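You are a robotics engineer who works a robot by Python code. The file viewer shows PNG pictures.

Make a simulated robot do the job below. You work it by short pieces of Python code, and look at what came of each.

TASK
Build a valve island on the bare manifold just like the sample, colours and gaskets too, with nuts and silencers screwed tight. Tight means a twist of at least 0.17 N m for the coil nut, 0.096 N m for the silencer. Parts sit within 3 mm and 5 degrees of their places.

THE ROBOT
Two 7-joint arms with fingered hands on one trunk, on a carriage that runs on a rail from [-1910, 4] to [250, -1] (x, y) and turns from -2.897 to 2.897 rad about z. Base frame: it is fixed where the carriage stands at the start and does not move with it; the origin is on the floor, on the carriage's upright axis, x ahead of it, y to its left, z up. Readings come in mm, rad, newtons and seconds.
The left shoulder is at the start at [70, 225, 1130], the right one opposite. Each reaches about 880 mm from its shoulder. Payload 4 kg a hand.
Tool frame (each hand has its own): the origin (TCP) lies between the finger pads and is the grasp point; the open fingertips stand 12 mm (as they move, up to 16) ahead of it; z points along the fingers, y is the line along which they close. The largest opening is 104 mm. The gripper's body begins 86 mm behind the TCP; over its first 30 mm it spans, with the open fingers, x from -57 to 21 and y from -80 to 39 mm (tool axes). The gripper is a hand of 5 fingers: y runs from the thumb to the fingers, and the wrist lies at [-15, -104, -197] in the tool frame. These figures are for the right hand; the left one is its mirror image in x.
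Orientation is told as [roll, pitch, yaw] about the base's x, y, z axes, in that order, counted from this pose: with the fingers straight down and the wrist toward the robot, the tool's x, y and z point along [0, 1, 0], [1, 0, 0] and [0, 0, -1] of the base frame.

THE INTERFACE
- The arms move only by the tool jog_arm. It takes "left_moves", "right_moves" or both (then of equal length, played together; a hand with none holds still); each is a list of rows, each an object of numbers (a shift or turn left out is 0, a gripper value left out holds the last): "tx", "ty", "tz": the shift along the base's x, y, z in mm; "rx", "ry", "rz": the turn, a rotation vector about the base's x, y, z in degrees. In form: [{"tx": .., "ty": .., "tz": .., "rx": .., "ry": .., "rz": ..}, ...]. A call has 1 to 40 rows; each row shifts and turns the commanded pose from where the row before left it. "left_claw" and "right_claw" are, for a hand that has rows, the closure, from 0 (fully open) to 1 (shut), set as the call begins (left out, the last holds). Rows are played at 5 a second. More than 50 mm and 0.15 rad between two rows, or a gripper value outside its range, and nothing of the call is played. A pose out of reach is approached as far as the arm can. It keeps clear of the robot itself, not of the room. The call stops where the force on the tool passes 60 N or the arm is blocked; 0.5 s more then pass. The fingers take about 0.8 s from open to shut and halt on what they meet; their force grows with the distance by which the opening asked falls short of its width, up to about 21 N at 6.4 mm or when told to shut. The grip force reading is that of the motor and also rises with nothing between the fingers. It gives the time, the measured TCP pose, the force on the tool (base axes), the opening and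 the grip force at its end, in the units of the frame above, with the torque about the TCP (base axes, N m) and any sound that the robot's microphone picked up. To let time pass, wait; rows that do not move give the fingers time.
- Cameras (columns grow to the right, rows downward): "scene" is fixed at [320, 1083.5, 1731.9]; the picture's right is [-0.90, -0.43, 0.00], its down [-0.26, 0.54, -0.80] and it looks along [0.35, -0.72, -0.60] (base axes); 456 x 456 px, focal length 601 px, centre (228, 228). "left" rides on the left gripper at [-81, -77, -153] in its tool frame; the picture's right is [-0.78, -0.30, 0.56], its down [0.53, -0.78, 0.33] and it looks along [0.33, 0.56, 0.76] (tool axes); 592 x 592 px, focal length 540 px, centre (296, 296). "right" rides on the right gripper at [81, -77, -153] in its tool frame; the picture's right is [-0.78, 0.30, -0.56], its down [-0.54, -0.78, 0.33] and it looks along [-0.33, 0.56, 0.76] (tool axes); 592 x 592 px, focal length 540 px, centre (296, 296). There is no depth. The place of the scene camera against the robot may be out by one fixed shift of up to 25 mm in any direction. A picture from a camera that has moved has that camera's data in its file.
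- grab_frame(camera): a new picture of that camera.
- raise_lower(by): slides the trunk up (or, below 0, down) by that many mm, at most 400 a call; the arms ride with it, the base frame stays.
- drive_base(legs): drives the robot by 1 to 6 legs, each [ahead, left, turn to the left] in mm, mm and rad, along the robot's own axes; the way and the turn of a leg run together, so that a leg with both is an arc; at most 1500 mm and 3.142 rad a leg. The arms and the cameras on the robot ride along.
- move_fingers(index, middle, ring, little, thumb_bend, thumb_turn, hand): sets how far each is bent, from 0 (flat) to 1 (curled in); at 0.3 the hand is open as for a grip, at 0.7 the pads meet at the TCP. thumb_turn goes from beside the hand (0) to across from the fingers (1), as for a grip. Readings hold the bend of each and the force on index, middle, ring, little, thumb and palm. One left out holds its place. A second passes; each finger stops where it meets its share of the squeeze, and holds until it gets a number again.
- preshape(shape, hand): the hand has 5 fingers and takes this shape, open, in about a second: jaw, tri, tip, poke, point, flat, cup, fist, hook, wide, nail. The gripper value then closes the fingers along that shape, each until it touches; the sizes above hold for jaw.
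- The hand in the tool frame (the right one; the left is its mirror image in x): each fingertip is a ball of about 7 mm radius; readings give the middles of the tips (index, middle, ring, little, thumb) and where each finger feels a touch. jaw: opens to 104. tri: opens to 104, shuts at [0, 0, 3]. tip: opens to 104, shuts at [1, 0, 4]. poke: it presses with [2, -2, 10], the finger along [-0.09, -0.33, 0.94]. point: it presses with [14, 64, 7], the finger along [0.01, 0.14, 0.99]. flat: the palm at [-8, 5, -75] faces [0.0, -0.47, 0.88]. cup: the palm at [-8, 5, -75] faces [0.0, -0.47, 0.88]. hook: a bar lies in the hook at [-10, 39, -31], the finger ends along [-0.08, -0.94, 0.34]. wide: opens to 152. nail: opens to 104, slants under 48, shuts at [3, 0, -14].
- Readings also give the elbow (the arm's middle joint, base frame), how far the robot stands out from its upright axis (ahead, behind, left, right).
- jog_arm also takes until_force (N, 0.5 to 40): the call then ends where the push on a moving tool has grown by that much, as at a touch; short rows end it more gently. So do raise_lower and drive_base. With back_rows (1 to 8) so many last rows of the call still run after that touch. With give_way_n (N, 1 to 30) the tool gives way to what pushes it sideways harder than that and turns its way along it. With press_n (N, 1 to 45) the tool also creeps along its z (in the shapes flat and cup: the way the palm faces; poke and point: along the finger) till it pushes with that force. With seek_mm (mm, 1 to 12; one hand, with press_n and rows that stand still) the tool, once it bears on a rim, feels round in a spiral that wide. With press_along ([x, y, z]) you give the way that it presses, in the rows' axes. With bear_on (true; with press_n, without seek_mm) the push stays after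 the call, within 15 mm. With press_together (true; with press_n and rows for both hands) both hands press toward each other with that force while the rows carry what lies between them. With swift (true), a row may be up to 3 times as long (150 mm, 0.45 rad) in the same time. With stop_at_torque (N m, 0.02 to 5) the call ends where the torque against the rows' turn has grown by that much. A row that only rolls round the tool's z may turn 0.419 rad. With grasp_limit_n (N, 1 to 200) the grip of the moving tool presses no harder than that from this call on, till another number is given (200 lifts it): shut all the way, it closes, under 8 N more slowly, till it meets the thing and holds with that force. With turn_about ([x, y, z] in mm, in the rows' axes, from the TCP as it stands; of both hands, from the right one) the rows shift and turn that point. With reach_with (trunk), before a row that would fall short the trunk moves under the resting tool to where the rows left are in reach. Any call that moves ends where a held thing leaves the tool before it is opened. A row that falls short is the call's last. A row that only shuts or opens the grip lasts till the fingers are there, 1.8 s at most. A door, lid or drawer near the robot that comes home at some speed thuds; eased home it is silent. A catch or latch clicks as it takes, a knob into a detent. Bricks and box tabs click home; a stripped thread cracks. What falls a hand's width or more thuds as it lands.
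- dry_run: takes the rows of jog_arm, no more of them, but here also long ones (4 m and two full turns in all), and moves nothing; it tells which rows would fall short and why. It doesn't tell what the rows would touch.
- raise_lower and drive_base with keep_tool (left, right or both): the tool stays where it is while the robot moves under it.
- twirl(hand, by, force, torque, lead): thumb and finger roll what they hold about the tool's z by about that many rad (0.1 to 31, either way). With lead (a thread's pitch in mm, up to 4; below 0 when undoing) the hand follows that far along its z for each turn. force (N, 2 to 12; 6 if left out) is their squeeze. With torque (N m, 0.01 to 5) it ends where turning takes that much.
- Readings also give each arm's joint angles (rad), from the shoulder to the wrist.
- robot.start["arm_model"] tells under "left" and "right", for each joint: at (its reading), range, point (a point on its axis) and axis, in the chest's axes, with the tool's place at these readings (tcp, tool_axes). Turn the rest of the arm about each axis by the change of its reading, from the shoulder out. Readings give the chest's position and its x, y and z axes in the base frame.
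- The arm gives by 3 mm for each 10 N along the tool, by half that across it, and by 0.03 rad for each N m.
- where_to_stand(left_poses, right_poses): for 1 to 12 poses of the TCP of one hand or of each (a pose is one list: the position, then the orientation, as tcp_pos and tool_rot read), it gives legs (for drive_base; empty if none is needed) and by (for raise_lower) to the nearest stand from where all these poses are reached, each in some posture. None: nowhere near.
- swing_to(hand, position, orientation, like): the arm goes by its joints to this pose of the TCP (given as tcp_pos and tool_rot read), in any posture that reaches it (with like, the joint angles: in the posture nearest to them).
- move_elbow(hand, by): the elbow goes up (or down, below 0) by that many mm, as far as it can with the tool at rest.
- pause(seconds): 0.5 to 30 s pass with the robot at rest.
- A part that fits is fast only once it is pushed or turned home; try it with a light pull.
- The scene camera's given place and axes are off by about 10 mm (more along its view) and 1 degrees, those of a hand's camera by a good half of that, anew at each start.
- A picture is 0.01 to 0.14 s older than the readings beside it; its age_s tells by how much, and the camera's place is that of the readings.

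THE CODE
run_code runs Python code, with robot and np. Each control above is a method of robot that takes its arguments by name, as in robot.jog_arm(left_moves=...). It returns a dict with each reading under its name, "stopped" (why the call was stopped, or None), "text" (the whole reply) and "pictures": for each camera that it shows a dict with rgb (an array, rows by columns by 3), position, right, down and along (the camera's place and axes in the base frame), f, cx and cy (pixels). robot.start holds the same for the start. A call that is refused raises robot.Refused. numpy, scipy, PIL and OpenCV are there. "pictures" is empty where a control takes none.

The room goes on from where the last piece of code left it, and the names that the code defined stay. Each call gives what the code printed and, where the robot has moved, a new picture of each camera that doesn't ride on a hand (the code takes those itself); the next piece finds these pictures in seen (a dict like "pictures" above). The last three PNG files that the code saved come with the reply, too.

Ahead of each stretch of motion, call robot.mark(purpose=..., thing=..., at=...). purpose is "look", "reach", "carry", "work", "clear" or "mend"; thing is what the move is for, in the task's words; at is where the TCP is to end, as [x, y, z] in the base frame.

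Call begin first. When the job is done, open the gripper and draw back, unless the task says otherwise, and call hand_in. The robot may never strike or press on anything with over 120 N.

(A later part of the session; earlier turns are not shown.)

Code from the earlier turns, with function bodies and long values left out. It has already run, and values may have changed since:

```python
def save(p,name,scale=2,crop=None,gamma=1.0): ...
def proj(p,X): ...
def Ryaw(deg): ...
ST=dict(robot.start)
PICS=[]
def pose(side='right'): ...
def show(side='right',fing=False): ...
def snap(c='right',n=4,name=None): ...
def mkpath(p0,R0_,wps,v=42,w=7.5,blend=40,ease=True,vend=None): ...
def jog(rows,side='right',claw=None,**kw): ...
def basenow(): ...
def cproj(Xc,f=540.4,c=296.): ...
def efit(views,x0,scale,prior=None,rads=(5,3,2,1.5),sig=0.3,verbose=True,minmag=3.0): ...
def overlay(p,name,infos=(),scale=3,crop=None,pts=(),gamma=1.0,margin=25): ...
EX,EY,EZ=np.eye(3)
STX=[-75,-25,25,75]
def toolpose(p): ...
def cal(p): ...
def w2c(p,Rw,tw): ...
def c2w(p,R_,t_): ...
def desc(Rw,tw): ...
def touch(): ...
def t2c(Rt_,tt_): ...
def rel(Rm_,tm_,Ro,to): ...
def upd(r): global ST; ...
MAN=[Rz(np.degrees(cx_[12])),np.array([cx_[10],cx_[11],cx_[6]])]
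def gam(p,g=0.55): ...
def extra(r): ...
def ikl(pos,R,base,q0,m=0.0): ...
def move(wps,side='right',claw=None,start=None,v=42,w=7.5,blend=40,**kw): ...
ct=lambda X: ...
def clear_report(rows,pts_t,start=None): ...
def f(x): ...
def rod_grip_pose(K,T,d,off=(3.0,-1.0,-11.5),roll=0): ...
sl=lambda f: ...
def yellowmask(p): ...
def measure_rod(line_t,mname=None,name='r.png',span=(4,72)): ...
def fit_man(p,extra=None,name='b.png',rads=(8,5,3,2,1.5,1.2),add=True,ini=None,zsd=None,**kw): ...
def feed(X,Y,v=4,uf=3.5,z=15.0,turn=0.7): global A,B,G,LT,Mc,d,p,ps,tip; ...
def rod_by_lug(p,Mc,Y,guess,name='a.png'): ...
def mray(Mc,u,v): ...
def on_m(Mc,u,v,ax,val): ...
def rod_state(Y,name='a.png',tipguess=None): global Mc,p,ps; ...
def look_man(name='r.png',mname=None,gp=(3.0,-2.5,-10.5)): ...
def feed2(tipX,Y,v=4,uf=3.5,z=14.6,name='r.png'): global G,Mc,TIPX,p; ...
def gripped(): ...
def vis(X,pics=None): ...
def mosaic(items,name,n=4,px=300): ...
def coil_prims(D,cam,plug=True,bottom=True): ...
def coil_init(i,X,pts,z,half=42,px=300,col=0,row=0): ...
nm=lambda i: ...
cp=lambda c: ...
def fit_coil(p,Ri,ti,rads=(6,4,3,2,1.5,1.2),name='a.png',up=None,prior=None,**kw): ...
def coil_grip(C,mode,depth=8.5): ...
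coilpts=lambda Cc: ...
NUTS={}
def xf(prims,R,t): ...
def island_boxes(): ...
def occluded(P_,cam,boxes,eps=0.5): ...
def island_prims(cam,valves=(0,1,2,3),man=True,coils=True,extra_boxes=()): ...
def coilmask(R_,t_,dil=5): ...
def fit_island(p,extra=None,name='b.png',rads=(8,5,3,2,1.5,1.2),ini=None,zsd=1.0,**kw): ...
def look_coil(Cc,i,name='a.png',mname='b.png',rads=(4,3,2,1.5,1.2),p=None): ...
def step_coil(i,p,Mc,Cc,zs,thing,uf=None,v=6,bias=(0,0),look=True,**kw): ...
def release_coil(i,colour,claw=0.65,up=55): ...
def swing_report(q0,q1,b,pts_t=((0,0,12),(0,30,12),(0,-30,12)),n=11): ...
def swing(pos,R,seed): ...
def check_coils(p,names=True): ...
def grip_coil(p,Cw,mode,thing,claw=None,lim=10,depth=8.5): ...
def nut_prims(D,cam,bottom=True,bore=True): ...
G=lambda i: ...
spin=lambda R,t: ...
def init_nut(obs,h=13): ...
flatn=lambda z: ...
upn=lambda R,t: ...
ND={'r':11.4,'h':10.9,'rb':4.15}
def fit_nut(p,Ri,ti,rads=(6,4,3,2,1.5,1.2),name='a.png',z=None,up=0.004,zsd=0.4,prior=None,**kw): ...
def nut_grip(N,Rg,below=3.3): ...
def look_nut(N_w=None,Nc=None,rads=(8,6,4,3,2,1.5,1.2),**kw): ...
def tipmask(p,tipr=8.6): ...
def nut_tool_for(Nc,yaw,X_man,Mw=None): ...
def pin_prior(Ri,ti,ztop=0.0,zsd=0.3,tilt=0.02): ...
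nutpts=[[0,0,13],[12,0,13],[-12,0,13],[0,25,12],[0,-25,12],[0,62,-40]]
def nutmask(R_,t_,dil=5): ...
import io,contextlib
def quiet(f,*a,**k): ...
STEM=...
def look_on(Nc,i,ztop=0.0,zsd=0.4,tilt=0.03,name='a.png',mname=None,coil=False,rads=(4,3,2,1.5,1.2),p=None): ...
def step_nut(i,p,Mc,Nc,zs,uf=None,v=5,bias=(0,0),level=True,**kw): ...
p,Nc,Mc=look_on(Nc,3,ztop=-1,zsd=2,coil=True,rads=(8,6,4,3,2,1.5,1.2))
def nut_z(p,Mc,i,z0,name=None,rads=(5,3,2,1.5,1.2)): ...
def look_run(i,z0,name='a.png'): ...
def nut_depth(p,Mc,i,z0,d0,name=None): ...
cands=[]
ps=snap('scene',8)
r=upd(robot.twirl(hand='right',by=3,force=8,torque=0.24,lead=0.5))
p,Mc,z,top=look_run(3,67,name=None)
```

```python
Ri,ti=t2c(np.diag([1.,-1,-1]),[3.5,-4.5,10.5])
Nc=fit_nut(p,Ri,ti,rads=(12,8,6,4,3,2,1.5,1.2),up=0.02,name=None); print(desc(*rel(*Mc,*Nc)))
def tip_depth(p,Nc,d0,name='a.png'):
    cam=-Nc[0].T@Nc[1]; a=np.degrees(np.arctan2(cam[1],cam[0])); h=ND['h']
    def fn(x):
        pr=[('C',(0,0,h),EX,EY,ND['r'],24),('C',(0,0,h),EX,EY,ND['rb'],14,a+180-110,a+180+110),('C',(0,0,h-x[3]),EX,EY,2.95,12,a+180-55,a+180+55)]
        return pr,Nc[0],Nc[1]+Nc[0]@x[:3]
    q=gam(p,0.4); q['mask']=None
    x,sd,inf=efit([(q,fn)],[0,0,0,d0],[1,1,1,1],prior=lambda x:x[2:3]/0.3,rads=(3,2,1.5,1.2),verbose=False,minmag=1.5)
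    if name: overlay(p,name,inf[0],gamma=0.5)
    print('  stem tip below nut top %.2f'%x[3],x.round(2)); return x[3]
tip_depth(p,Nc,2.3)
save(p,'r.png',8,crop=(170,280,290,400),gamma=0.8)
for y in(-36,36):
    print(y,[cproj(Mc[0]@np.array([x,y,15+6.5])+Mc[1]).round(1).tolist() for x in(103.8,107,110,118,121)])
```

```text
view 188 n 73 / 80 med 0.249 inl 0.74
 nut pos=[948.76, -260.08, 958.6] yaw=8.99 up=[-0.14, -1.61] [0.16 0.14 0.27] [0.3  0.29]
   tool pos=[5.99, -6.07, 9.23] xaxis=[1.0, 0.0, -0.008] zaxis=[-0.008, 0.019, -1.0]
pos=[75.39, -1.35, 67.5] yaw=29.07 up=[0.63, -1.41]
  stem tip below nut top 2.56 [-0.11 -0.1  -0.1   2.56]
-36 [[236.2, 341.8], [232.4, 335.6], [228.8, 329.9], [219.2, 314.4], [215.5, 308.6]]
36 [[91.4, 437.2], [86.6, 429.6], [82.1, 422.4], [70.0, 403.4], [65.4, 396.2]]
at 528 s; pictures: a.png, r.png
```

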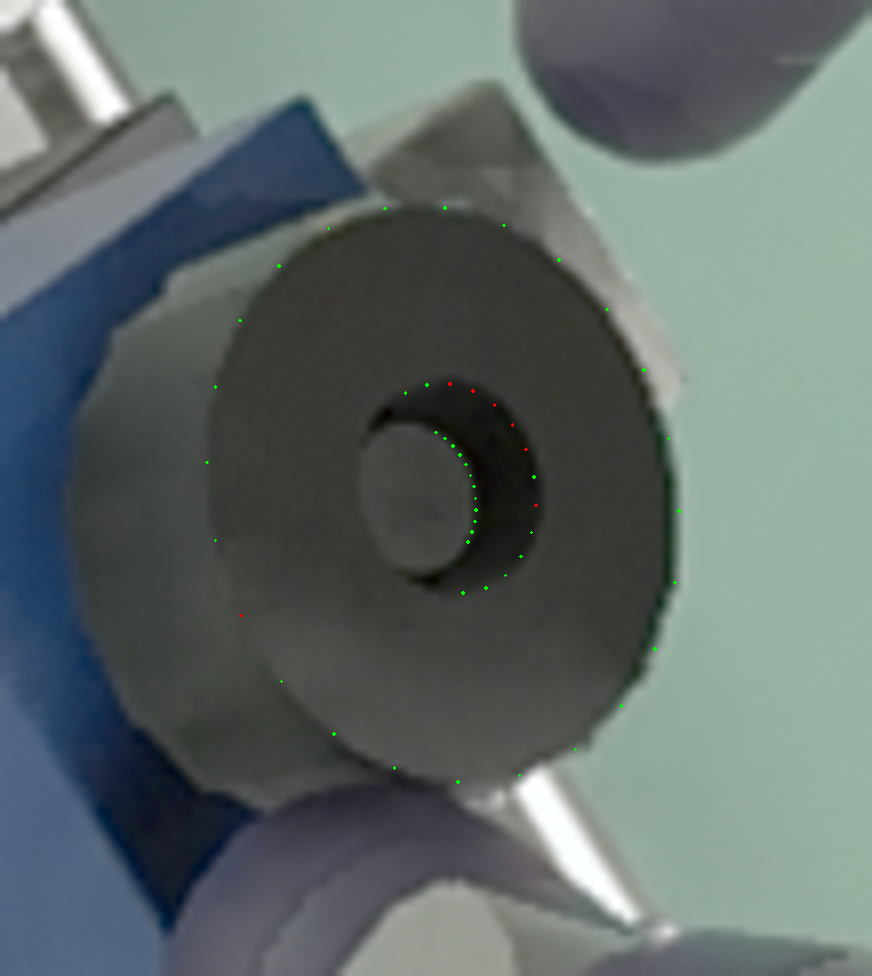

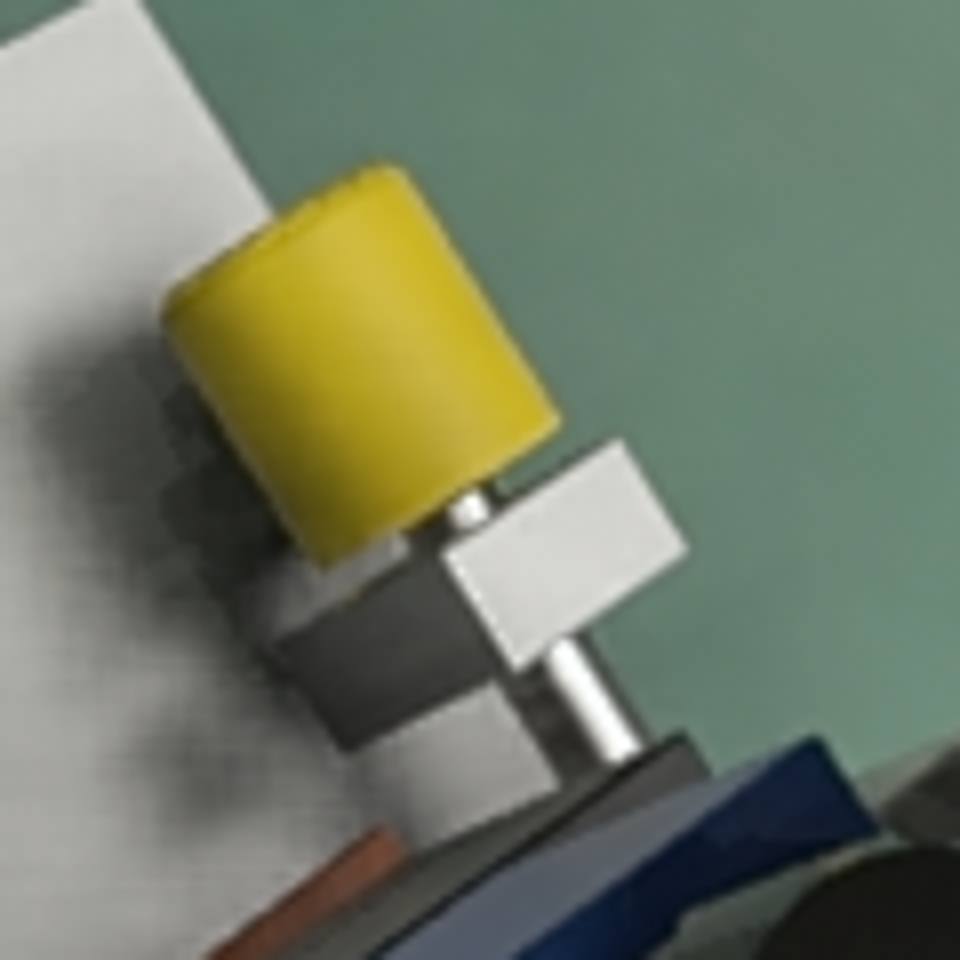

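```python
def nut_pose_tool(i,yaw,ztop=78.0,below=4.2,Mw=None):
    Mw=MAN if Mw is None else Mw; R=Ryaw(yaw)
    return Mw[0]@np.array([STEM[i][0],STEM[i][1],ztop-below])+Mw[1]-R@np.array([0.6,-1.0,3.7]),R
p0,R0_=pose(); Pn,Rn_=nut_pose_tool(3,70)
robot.mark(purpose='mend',thing='coil nut',at=[float(v) for v in Pn])
wps=[(p0+R0_@[3,-3,0]+[0,0,14],None),(Pn+[0,0,16],Ryaw(-5)),(Pn+[0,0,14],Rn_)]
rows=mkpath(p0,R0_,wps,v=20,blend=6); clear_report(rows[::3] if False else rows,nutpts[:1])
move(wps,claw=0.65,v=20,blend=6); touch()
p=snap('right',5); p['mask']=tipmask(p); save(p,'r.png',2)
```

```text
[ 947. -263.  981.] [ 0.51  0.41  0.52  1.58 -0.63 -2.    1.05] 0.0 [ 649. -166. 1002.] held: sample 167 man 2 zmin 968 | hand: sample 92 man 99 | arm: man 122
[ 947. -262.  982.] [ 0.47  0.41  0.52  1.63 -0.56 -1.96  0.96] 0.0 [ 641. -174.  997.] held: sample 167 man 3 zmin 969 | hand: sample 100 man 101 | arm: man 123
[ 947. -262.  982.] [ 0.43  0.42  0.53  1.68 -0.49 -1.92  0.87] 0.0 [ 633. -182.  992.] held: sample 167 man 3 zmin 969 | hand: sample 110 man 102 | arm: man 124
[ 948. -261.  983.] [ 0.39  0.43  0.55  1.73 -0.42 -1.88  0.78] 0.0 [ 626. -191.  988.] held: sample 166 man 3 zmin 970 | hand: sample 121 man 102 | arm: man 126
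[ 948. -261.  983.] [ 0.36  0.44  0.57  1.76 -0.34 -1.85  0.7 ] 0.0 [ 619. -200.  984.] held: sample 166 man 4 zmin 970 | hand: sample 134 man 102 | arm: man 127
[ 948. -261.  983.] [ 0.32  0.45  0.59  1.79 -0.25 -1.81  0.6 ] 0.0 [ 613. -208.  982.] held: sample 165 man 4 zmin 970 | hand: sample 142 man 101 | arm: man 130
[ 948. -260.  983.] [ 0.29  0.46  0.61  1.81 -0.16 -1.77  0.51] 0.0 [ 607. -217.  981.] held: sample 165 man 4 zmin 970 | hand: sample 136 man 101 | arm: man 133
[ 949. -260.  984.] [ 0.26  0.47  0.64  1.83 -0.06 -1.74  0.41] 0.0 [ 602. -226.  980.] held: sample 164 man 5 zmin 971 | hand: sample 130 man 101 | arm: man 136
[ 949. -259.  984.] [ 0.24  0.49  0.67  1.83  0.04 -1.71  0.31] 0.0 [ 598. -235.  980.] held: sample 164 man 5 zmin 971 | hand: sample 125 man 101 | arm: man 140
[ 949. -259.  984.] [ 0.21  0.5   0.7   1.83  0.14 -1.68  0.21] 0.0 [ 594. -243.  981.] held: sample 164 man 5 zmin 971 | hand: sample 120 man 101 | arm: man 145
[ 949. -259.  984.] [ 0.19  0.52  0.72  1.82  0.24 -1.66  0.1 ] 0.0 [ 592. -252.  983.] held: sample 163 man 5 zmin 971 | hand: sample 117 man 101 | arm: man 149
[ 949. -259.  984.] [ 0.18  0.54  0.75  1.8   0.34 -1.64 -0.  ] 0.0 [ 591. -260.  986.] held: sample 163 man 5 zmin 971 | hand: sample 114 man 101 | arm: man 154
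[ 949. -259.  984.] [ 0.17  0.56  0.77  1.78  0.45 -1.63 -0.12] 0.0 [ 591. -267.  989.] held: sample 163 man 5 zmin 971 | hand: sample 113 man 101 | arm: man 158
[ 949. -259.  984.] [ 0.16  0.59  0.78  1.74  0.54 -1.63 -0.23] 0.0 [ 593. -275.  993.] held: sample 163 man 5 zmin 971 | hand: sample 114 man 102 | arm: man 162
[ 949. -259.  984.] [ 0.15  0.61  0.79  1.71  0.64 -1.64 -0.34] 0.0 [ 595. -282.  998.] held: sample 163 man 5 zmin 971 | hand: sample 115 man 102 | arm: man 165
[ 949. -259.  984.] [ 0.16  0.64  0.8   1.66  0.72 -1.65 -0.46] 0.0 [ 599. -288. 1004.] held: sample 163 man 5 zmin 971 | hand: sample 117 man 102 | arm: man 168
[ 949. -259.  984.] [ 0.16  0.67  0.8   1.61  0.81 -1.67 -0.58] 0.0 [ 604. -294. 1011.] held: sample 163 man 4 zmin 971 | hand: sample 121 man 102 | arm: man 171
[ 949. -259.  983.] [ 0.17  0.7   0.79  1.55  0.88 -1.69 -0.69] 0.0 [ 610. -299. 1018.] held: sample 163 man 4 zmin 970 | hand: sample 121 man 102 | arm: man 173
[ 949. -259.  983.] [ 0.19  0.73  0.77  1.49  0.95 -1.72 -0.8 ] 0.0 [ 616. -304. 1026.] held: sample 163 man 4 zmin 970 | hand: sample 113 man 101 | arm: man 176
[ 949. -259.  983.] [ 0.21  0.76  0.75  1.43  1.01 -1.75 -0.92] 0.0 [ 624. -308. 1035.] held: sample 163 man 4 zmin 970 | hand: sample 106 man 101 | arm: man 180
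[ 949. -259.  983.] [ 0.23  0.8   0.72  1.36  1.06 -1.79 -1.03] 0.0 [ 631. -311. 1044.] held: sample 163 man 4 zmin 970 | hand: sample 100 man 101 | arm: man 183
[ 949. -259.  983.] [ 0.26  0.82  0.68  1.3   1.1  -1.82 -1.12] 0.0 [ 638. -313. 1052.] held: sample 163 man 4 zmin 970 | hand: sample 97 man 101 | arm: man 186
t=533.0 stop=None pos=[947.8, -260.5, 981.1] rpy=[-0.11, 0.11, 70.3] F=[0.7, 0.2, 0.6] T=[-0.02, 0.0, 0.02] w=36.1 gf=0.0
   q [0.197, 0.862, 0.653, 1.309, 1.18, -1.766, -1.105] elbow [629.5, -330.2, 1057.5] miss [-1.66 -1.97 -1.48]
  touch None
at 533 s; pictures: scene, r.png
```

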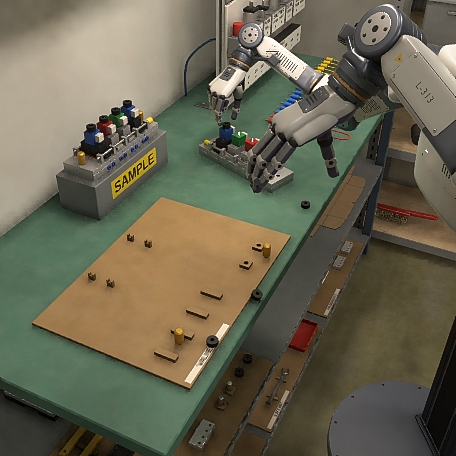

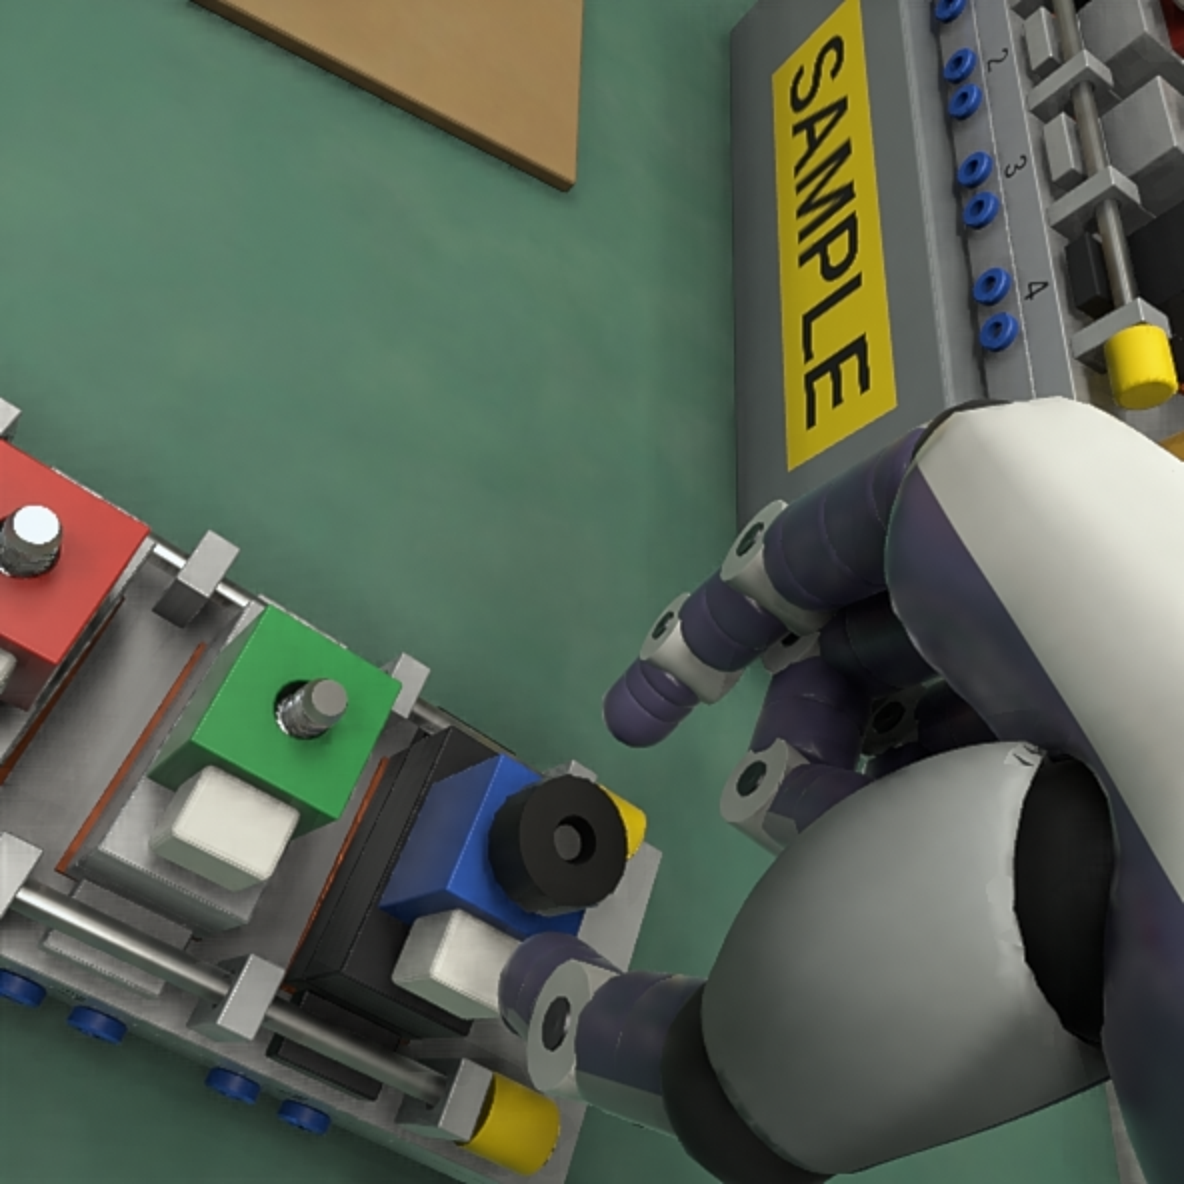

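```python
def seated_nut(p,i,z0=67.1,name='a.png',dz=0.25):
    Mc0=w2c(p,*MAN); m=nutmask(Mc0[0],Mc0[0]@np.array([STEM[i][0],STEM[i][1],z0])+Mc0[1],12)
    Mc=quiet(fit_island,p,m,name=None,valves=(),coils=False,zsd=1.0); print('  manifold',desc(*c2w(p,*Mc)))
    cam=-Mc[0].T@Mc[1]; pr=nut_prims(ND,cam-[STX[i],0,z0])
    def fn(x): return pr,Mc[0],Mc[0]@np.array([STEM[i][0]+x[0],STEM[i][1]+x[1],x[2]])+Mc[1]
    x,sd,inf=efit([(gam(p),fn)],[0,0,z0],[1,1,1],prior=lambda x:np.r_[x[:2]/2,(x[2]-z0)/(dz*0.2)],rads=(10,7,5,3,2,1.5,1.2),verbose=False,minmag=2)
    Nc=fn(x)[1:]; top=ct(Nc[0]@[0,0,ND['h']]+Nc[1])
    if name: overlay(p,name,inf[0],gamma=0.6)
    print('  nut off stem',x.round(2),'top in tool',top.round(2),'inl %.2f'%(np.abs(inf[0]['e'][inf[0]['ok']])<0.6).mean())
    q=dict(p); q['mask']=p['mask']|nutmask(*Nc); s=io.StringIO()
    with contextlib.redirect_stdout(s): check_coils(q,names=False)
    print('\n'.join(l for l in s.getvalue().split('\n') if l.startswith(' coil') and 'not vis' not in l))
    return Mc,Nc,top
Mc,Nc,top=seated_nut(p,3); tip_depth(p,Nc,2.5,name=None)
TOPG=np.array([0.8,-1.1,-1.0])   # where the nut's top centre should lie in the tool frame for a hard pinch
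Rt,tt=toolpose(p); d=Rt@(top-TOPG); print(d)
r=jog([dict(tx=float(d[0]),ty=float(d[1]),tz=float(d[2]*0.55)),dict(tz=float(d[2]*0.45))]); show()
p=snap('right',5); p['mask']=tipmask(p); Mc,Nc,top=seated_nut(p,3)
```

```text
manifold pos=[878.5, -234.91, 890.6] yaw=-20.01 up=[0.08, -0.01]
  nut off stem [-0.27 -0.51 67.09] top in tool [-0.74  0.49 13.07] inl 0.86
 coil 1 red pos=[-24.91, 1.15, 34.88] yaw=-91.81 up=[0.1, -0.05] n 23 inl 0.65 sdyaw 0.24
 coil 2 green pos=[24.37, 1.38, 33.93] yaw=-89.31 up=[0.21, -0.38] n 86 inl 0.80 sdyaw 0.09
 coil 3 blue pos=[74.96, -0.12, 34.48] yaw=-90.09 up=[0.09, -0.38] n 72 inl 0.88 sdyaw 0.11
  stem tip below nut top 2.59 [ 0.08  0.09 -0.04  2.59]
[  1.99   0.95 -14.07]
t=533.9 stop=None pos=[948.9, -260.7, 968.8] rpy=[-0.11, 0.06, 70.07] F=[0.0, -0.9, 0.6] T=[-0.01, -0.02, -0.01] w=36.1 gf=0.1
  manifold pos=[878.11, -234.25, 891.11] yaw=-20.01 up=[0.01, -0.06]
  nut off stem [-0.29 -0.47 67.09] top in tool [ 1.   -0.94 -0.45] inl 0.87
 coil 1 red pos=[-25.85, 0.6, 34.76] yaw=-88.04 up=[0.49, -0.02] n 26 inl 0.92 sdyaw 0.22
 coil 2 green pos=[24.28, 1.42, 34.09] yaw=-89.39 up=[0.38, -0.37] n 85 inl 0.76 sdyaw 0.08
 coil 3 blue pos=[74.84, -0.19, 34.78] yaw=-89.91 up=[0.05, -0.28] n 64 inl 0.86 sdyaw 0.10
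at 534 s; pictures: scene, a.png
```

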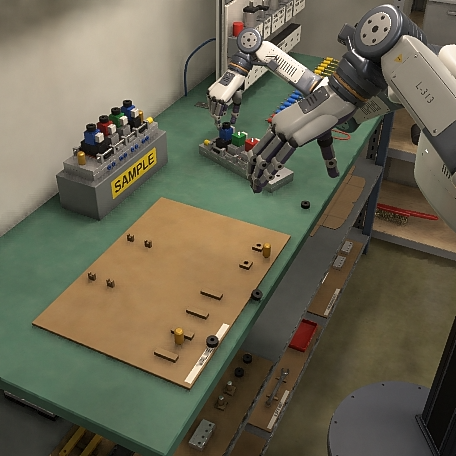

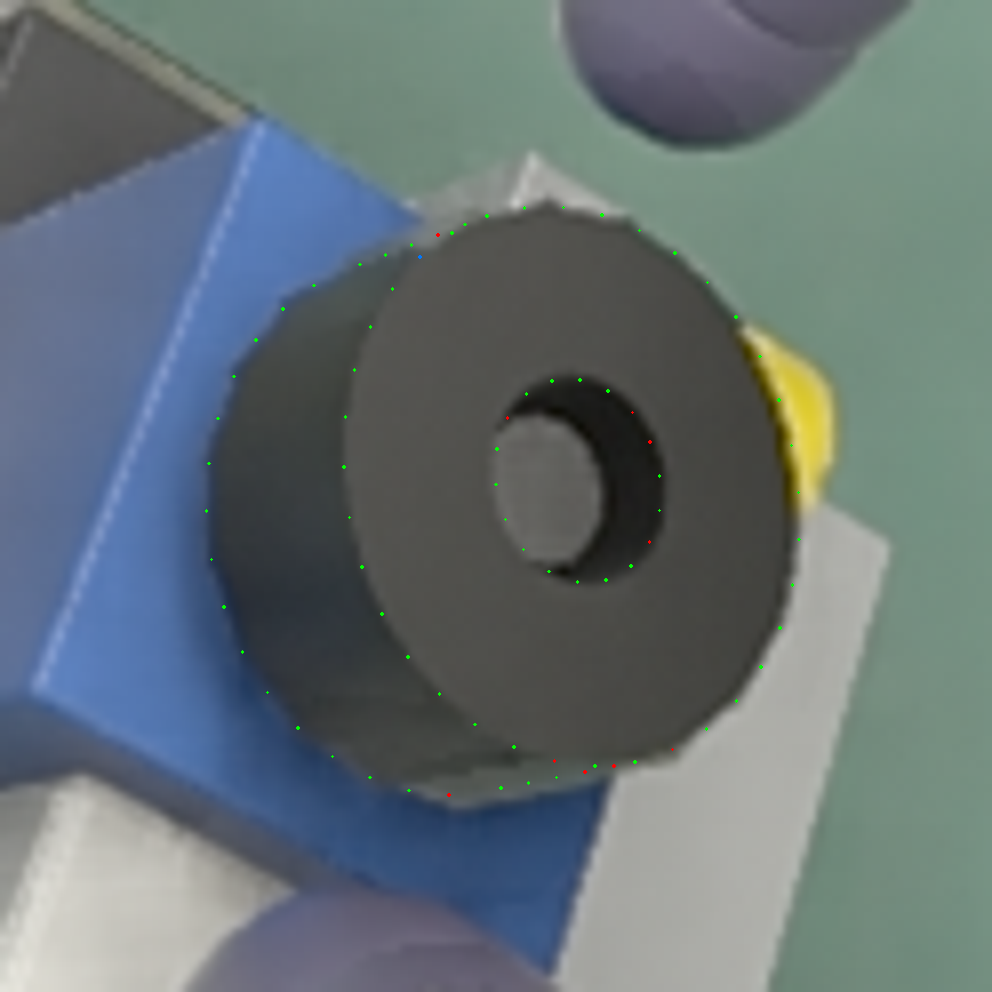

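```python
p0,_=pose(); robot.mark(purpose='work',thing='coil nut',at=[float(v) for v in p0])
r=jog([{}]*4,claw=1.0,grasp_limit_n=200); show(fing=True); touch(); print(r['text'][:1500])
p=snap('right',4); p['mask']=tipmask(p); Mc,Nc,top=seated_nut(p,3,name='b.png')
r=jog([{'rz':-3.0}]*5+[{},{}],stop_at_torque=0.22); show(fing=True); touch(); extra(r)
p=snap('right',4); p['mask']=tipmask(p); Mc,Nc,top=seated_nut(p,3)
```

```text
t=536.1 stop=None pos=[949.2, -260.5, 968.6] rpy=[-0.11, 0.06, 70.07] F=[1.0, 1.3, 0.8] T=[0.01, -0.02, -0.02] w=17.4 gf=11.7
  tips=[[1.4, 14.6, 4.0], [-8.3, -2.7, -57.2], [-24.0, -6.1, -65.8], [-37.2, -6.1, -69.3], [1.4, -18.1, 3.1]] ff=[8.9, 0.0, 0.0, 0.1, 8.4, 0.0] bend=[0.63, 1.0, 1.0, 1.0, 0.61, 1.0] q=[0.194, 0.848, 0.646, 1.288, 1.169, -1.74, -1.126] elbow=[630.0, -324.7, 1055.9]
  touch [[0.5, 10.5, 4.0], None, None, None, [0.6, -14.0, 2.7]]
t: 536.1
left_tcp_pos: [529.2, 386.9, 1280.3]
left_tool_rot: [0.0, 0.0, 0.614]
left_contact_force: [-0.3, 0.6, 0.0]
left_mean force: [0.11, 0.07, -0.03]
left_wrist_torque: [0.01, -0.01, 0.0]
left_gripper_width: 103.8
left_gripper_force: 0.0
left_shape: jaw
left_bend: [0.3, 0.3, 0.3, 0.3, 0.3, 0.97]
left_finger forces: [0.0, 0.0, 0.0, 0.0, 0.0, 0.1]
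left_fingertips: [[-6.2, 58.4, 3.0], [10.8, 58.6, 4.2], [27.8, 59.5, 0.1], [43.1, 57.2, -19.4], [-0.4, -59.0, 1.3]]
left_joint angles: [2.056, 0.838, -1.377, 2.119, 1.518, -1.689, 1.269]
left_elbow: [208.1, 541.4, 1382.0]
right_tcp_pos: [949.2, -260.5, 968.6]
right_tool_rot: [-0.002, 0.001, 1.223]
right_contact_force: [1.0, 1.3, 0.8]
right_mean force: [0.39, 0.31, -0.01]
right_wrist_torque: [0.01, -0.02, -0.02]
right_gripper_width: 17.4
right_gripper_force: 11.7
right_shape: tip
right_bend: [0.63, 1.0, 1.0, 1.0, 0.61, 1.0]
right_finger forces: [8.9, 0.0, 0.0, 0.1, 8.4, 0.0]
right_fingertips: [[1.4, 14.6, 4.0], [-8.3, -2.7, -57.2], [-24.0, -6.1, -65.8], [-37.2, -6.1, -69.3], [1.4, -18.1, 3.1]]
right_touch: [[0.5, 10.5, 4.0], -, -, -, [0.6, -14.0, 2.7]]
right_joint angles: [0.194, 0.848, 0.646, 1.288, 1.169, -1.74, -1.126]
right_elbow: [630.0, -324.7, 1055.9]
right joints allow a turn about the tool's z of: [4.712, -1.92]
trunk travel left (down, up): [-759.0, 181.0]
robot x, y, heading: [244.5, 1.8, 0.612]
stands out: [532.0, 2012.0, 1472.0, 751.0]
chest position: [244.3, -1.1, 1263.1]
chest axes: [[0.8183, 0.5748, -0.0001], [-0.574
  manifold pos=[878.01, -234.33, 891.09] yaw=-20.01 up=[0.04, 0.04]
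  nut off stem [-1.15 -1.1  67.1 ] top in tool [ 2.14 -1.78 -0.61] inl 0.77
 coil 1 red pos=[-25.79, 0.55, 34.67] yaw=-88.26 up=[0.57, 0.01] n 25 inl 0.88 sdyaw 0.28
 coil 2 green pos=[24.35, 1.37, 34.14] yaw=-89.39 up=[0.18, -0.53] n 85 inl 0.75 sdyaw 0.08
 coil 3 blue pos=[74.6, -0.53, 34.42] yaw=-89.93 up=[-0.52, -0.35] n 67 inl 0.81 sdyaw 0.10
t=538.2 stop=None pos=[949.9, -259.7, 968.6] rpy=[0.0, 0.0, 55.41] F=[0.3, -0.3, -0.6] T=[0.02, -0.02, 0.11] w=16.1 gf=21.2
  tips=[[1.7, 13.6, 3.4], [-7.5, -2.4, -59.4], [-25.0, -3.5, -65.1], [-37.2, -6.1, -69.3], [-1.0, -18.2, 3.1]] ff=[20.4, 0.1, 0.0, 0.0, 20.7, 0.0] bend=[0.64, 1.0, 1.0, 1.0, 0.62, 1.0] q=[0.133, 0.784, 0.719, 1.421, 1.065, -1.658, -0.885] elbow=[610.5, -320.7, 1037.6]
  touch [[0.2, 10.1, 3.7], None, None, None, [-1.4, -12.2, 1.8]]
  >> []
  manifold pos=[877.77, -235.18, 891.29] yaw=-20.02 up=[0.14, 0.26]
  nut off stem [-0.18 -0.71 67.1 ] top in tool [ 1.33 -2.47 -1.17] inl 0.84
 coil 2 green pos=[24.47, 0.97, 34.23] yaw=-89.35 up=[0.19, -0.11] n 88 inl 0.75 sdyaw 0.09
 coil 3 blue pos=[75.04, -0.4, 34.85] yaw=-91.78 up=[-0.1, -0.15] n 58 inl 0.93 sdyaw 0.12
at 538 s; pictures: scene, b.png, a.png
```

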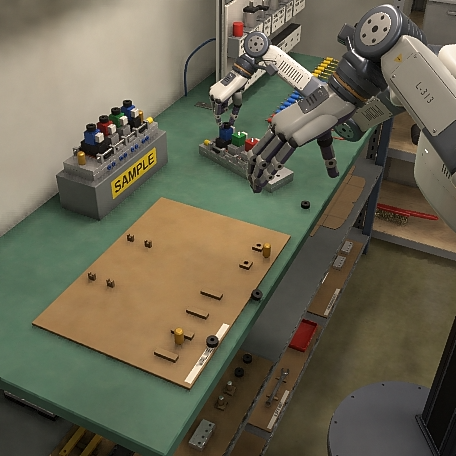

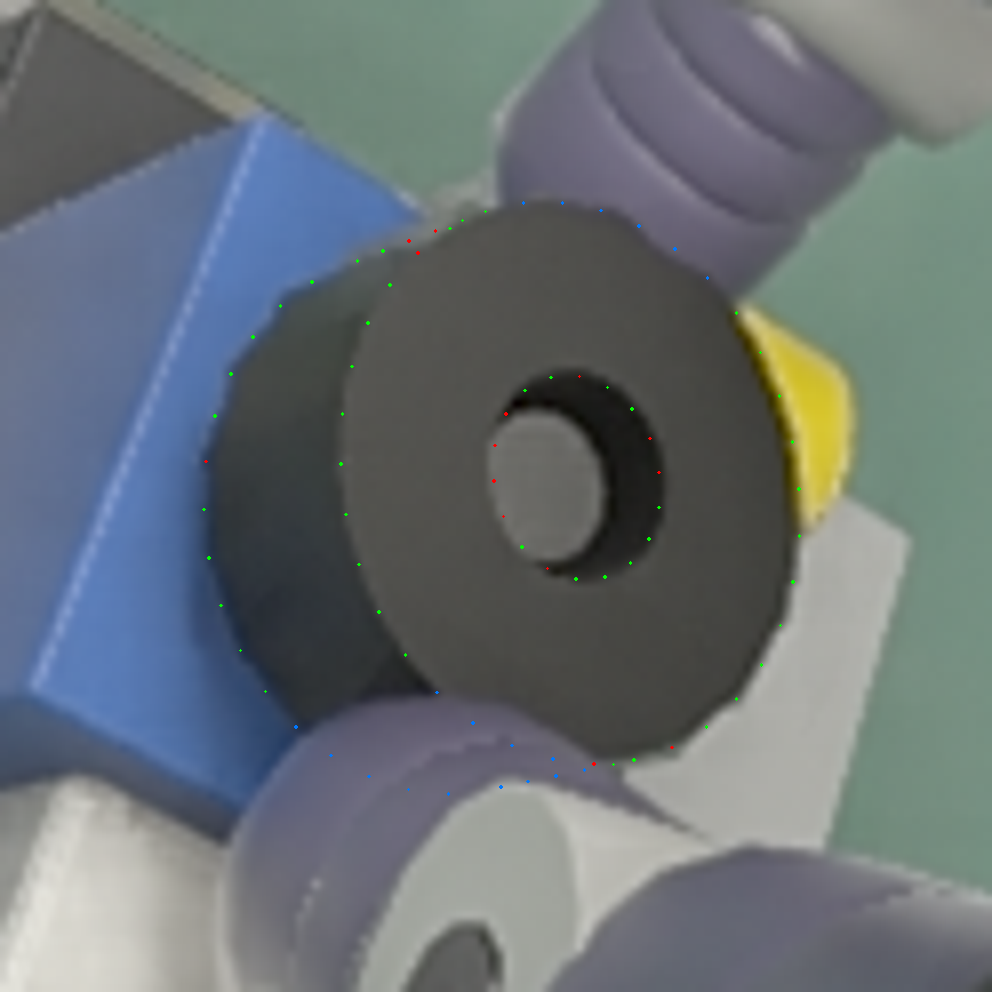

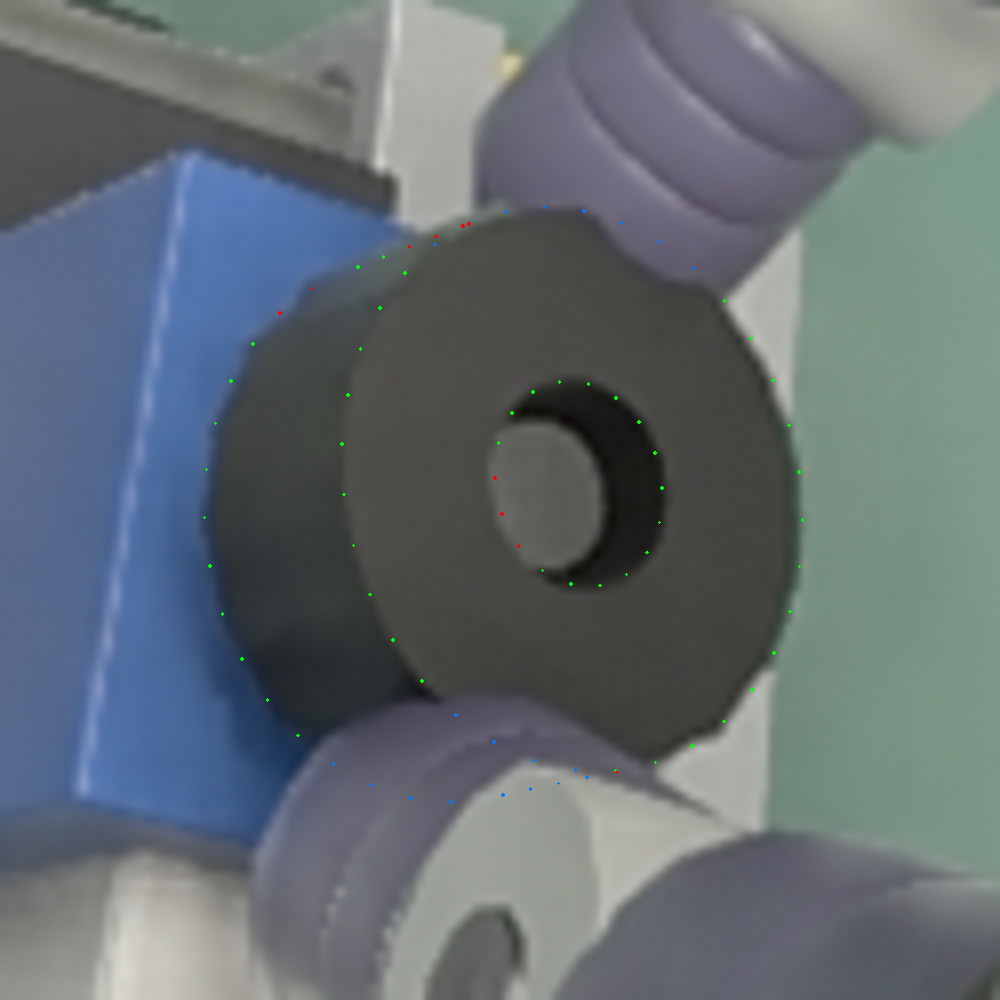

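```python
g=robot.grab_frame(camera='right'); print([k for k in g.keys()][:40]); print(g['text'][:300])
print([robot.grab_frame(camera='right').get('right_wrist_torque') for _ in range(4)])
```

```text
['stopped', 'text', 'taken', 'pictures']
taken
[None, None, None, None]
at 538 s; pictures: none, as the robot has not moved
```

```python
def tz_avg(n=3):
    v=[ST['right_wrist_torque'][2]]
    for _ in range(n): r=upd(robot.pause(seconds=0.5)); v.append(ST['right_wrist_torque'][2])
    print('  Tz',v,'mean %.3f'%np.mean(v),'F',ST.get('right_mean force')); return float(np.mean(v))
r=jog([{'rz':-3.0}]*4+[{}],stop_at_torque=0.13); show(fing=True); touch(); extra(r); tz_avg(3)
p=snap('right',4); p['mask']=tipmask(p); Mc,Nc,top=seated_nut(p,3)
```

```text
t=539.7 stop=None pos=[950.1, -260.1, 968.7] rpy=[-0.23, -0.34, 43.49] F=[-0.3, 1.1, 0.3] T=[0.03, 0.01, 0.25] w=16.1 gf=21.3
  tips=[[-0.6, 14.9, 3.8], [-7.5, -2.4, -59.4], [-25.0, -3.5, -65.1], [-37.2, -6.1, -69.3], [-1.6, -17.5, 1.8]] ff=[21.4, 0.0, 0.0, 0.1, 21.8, 0.0] bend=[0.64, 1.0, 1.0, 1.0, 0.62, 1.0] q=[0.096, 0.73, 0.757, 1.531, 0.953, -1.6, -0.688] elbow=[598.2, -317.6, 1020.7]
  touch [[0.1, 10.2, 4.0], None, None, None, [-1.3, -13.1, 2.4]]
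  >> []
  Tz [0.25, 0.21, 0.25, 0.24] mean 0.237 F [0.47, -0.45, 0.24]
  manifold pos=[877.91, -234.82, 891.55] yaw=-19.99 up=[-0.18, -0.04]
  nut off stem [-0.19 -0.47 67.1 ] top in tool [ 1.62 -2.54 -0.87] inl 0.86
 coil 2 green pos=[24.39, 0.79, 34.96] yaw=-89.24 up=[0.21, 0.08] n 74 inl 0.84 sdyaw 0.10
 coil 3 blue pos=[74.4, -0.51, 36.26] yaw=-92.27 up=[-0.33, -0.11] n 49 inl 0.92 sdyaw 0.22
at 541 s; pictures: scene, a.png
```

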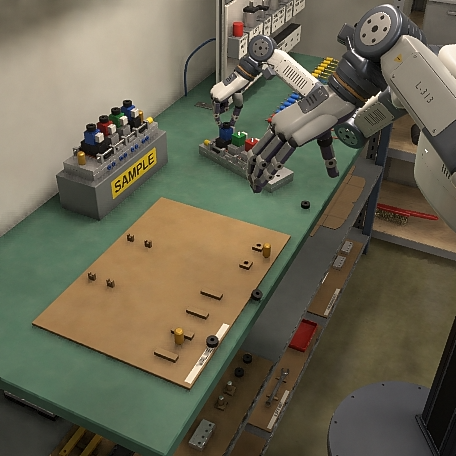

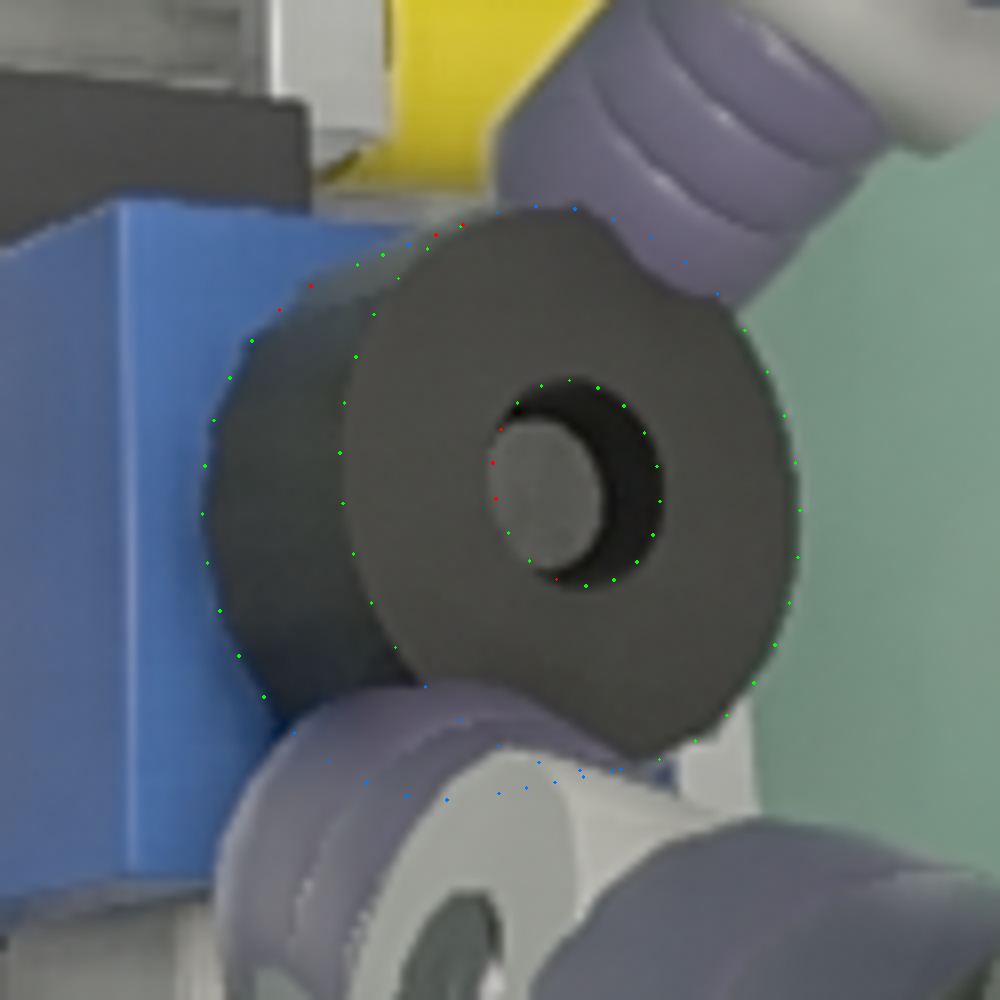

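```python
p0,R0_=pose(); robot.mark(purpose='clear',thing='coil nut',at=[float(p0[0]),float(p0[1]),float(p0[2]+35)])
r=jog([{}],claw=0.65); touch(); NUTS[3]=0.237
move([(p0+[0,0,36],Ryaw(58))],v=25,blend=10)
p=snap('right',5); p['mask']=tipmask(p); Mc,Nc,top=seated_nut(p,3); tip_depth(p,Nc,2.5,name=None); save(p,'r.png',2)
b=basenow(); PB=np.array([660,-122,875.])
for y in (60,75,90,105):
    for dz in (65,0):
        qb,e,el=ikl(PB+[0,0,dz],Ryaw(y),b,np.array([-0.3,0.6,0.5,2.2,1.2,-1.3,-0.6])); print(y,dz,qb.round(2),e,el.round())
```

```text
touch None
t=543.9 stop=None pos=[948.2, -262.2, 1004.0] rpy=[0.0, 0.06, 58.1] F=[-0.3, -0.4, 0.1] T=[0.0, 0.01, 0.01] w=37.3 gf=0.1
   q [0.166, 0.848, 0.712, 1.426, 1.117, -1.73, -0.873] elbow [619.2, -329.3, 1054.3] miss [-2.  -2.1 -0.7]
  manifold pos=[877.57, -234.71, 890.93] yaw=-20.02 up=[0.07, 0.3]
  nut off stem [ 0.23 -0.86 67.1 ] top in tool [ 0.99  0.91 36.05] inl 0.91
 coil 2 green pos=[24.29, 0.9, 34.19] yaw=-89.42 up=[0.39, -0.19] n 89 inl 0.79 sdyaw 0.10
 coil 3 blue pos=[75.24, -0.5, 35.03] yaw=-91.72 up=[0.04, -0.38] n 75 inl 0.85 sdyaw 0.12
  stem tip below nut top 2.40 [ 0.04  0.03 -0.02  2.4 ]
60 65 [-0.66  0.37  0.73  2.51  1.07 -1.46 -0.46] 0.8 [ 362. -357. 1008.]
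60 0 [-0.72  0.32  0.59  2.39  0.97 -1.26 -0.59] 0.0 [ 336. -354. 1014.]
75 65 [-0.66  0.49  0.72  2.44  1.25 -1.47 -0.65] 0.0 [ 391. -382. 1024.]
75 0 [-0.71  0.44  0.58  2.32  1.15 -1.3  -0.79] 0.0 [ 369. -378. 1025.]
90 65 [-0.63  0.58  0.7   2.36  1.39 -1.54 -0.85] 0.0 [ 422. -392. 1031.]
90 0 [-0.67  0.54  0.56  2.25  1.29 -1.38 -0.99] 0.0 [ 402. -390. 1030.]
105 65 [-0.57  0.67  0.64  2.29  1.5  -1.62 -1.04] 0.0 [ 454. -397. 1037.]
105 0 [-0.61  0.63  0.51  2.18  1.39 -1.48 -1.18] 0.0 [ 436. -395. 1035.]
at 544 s; pictures: scene, a.png, r.png
```

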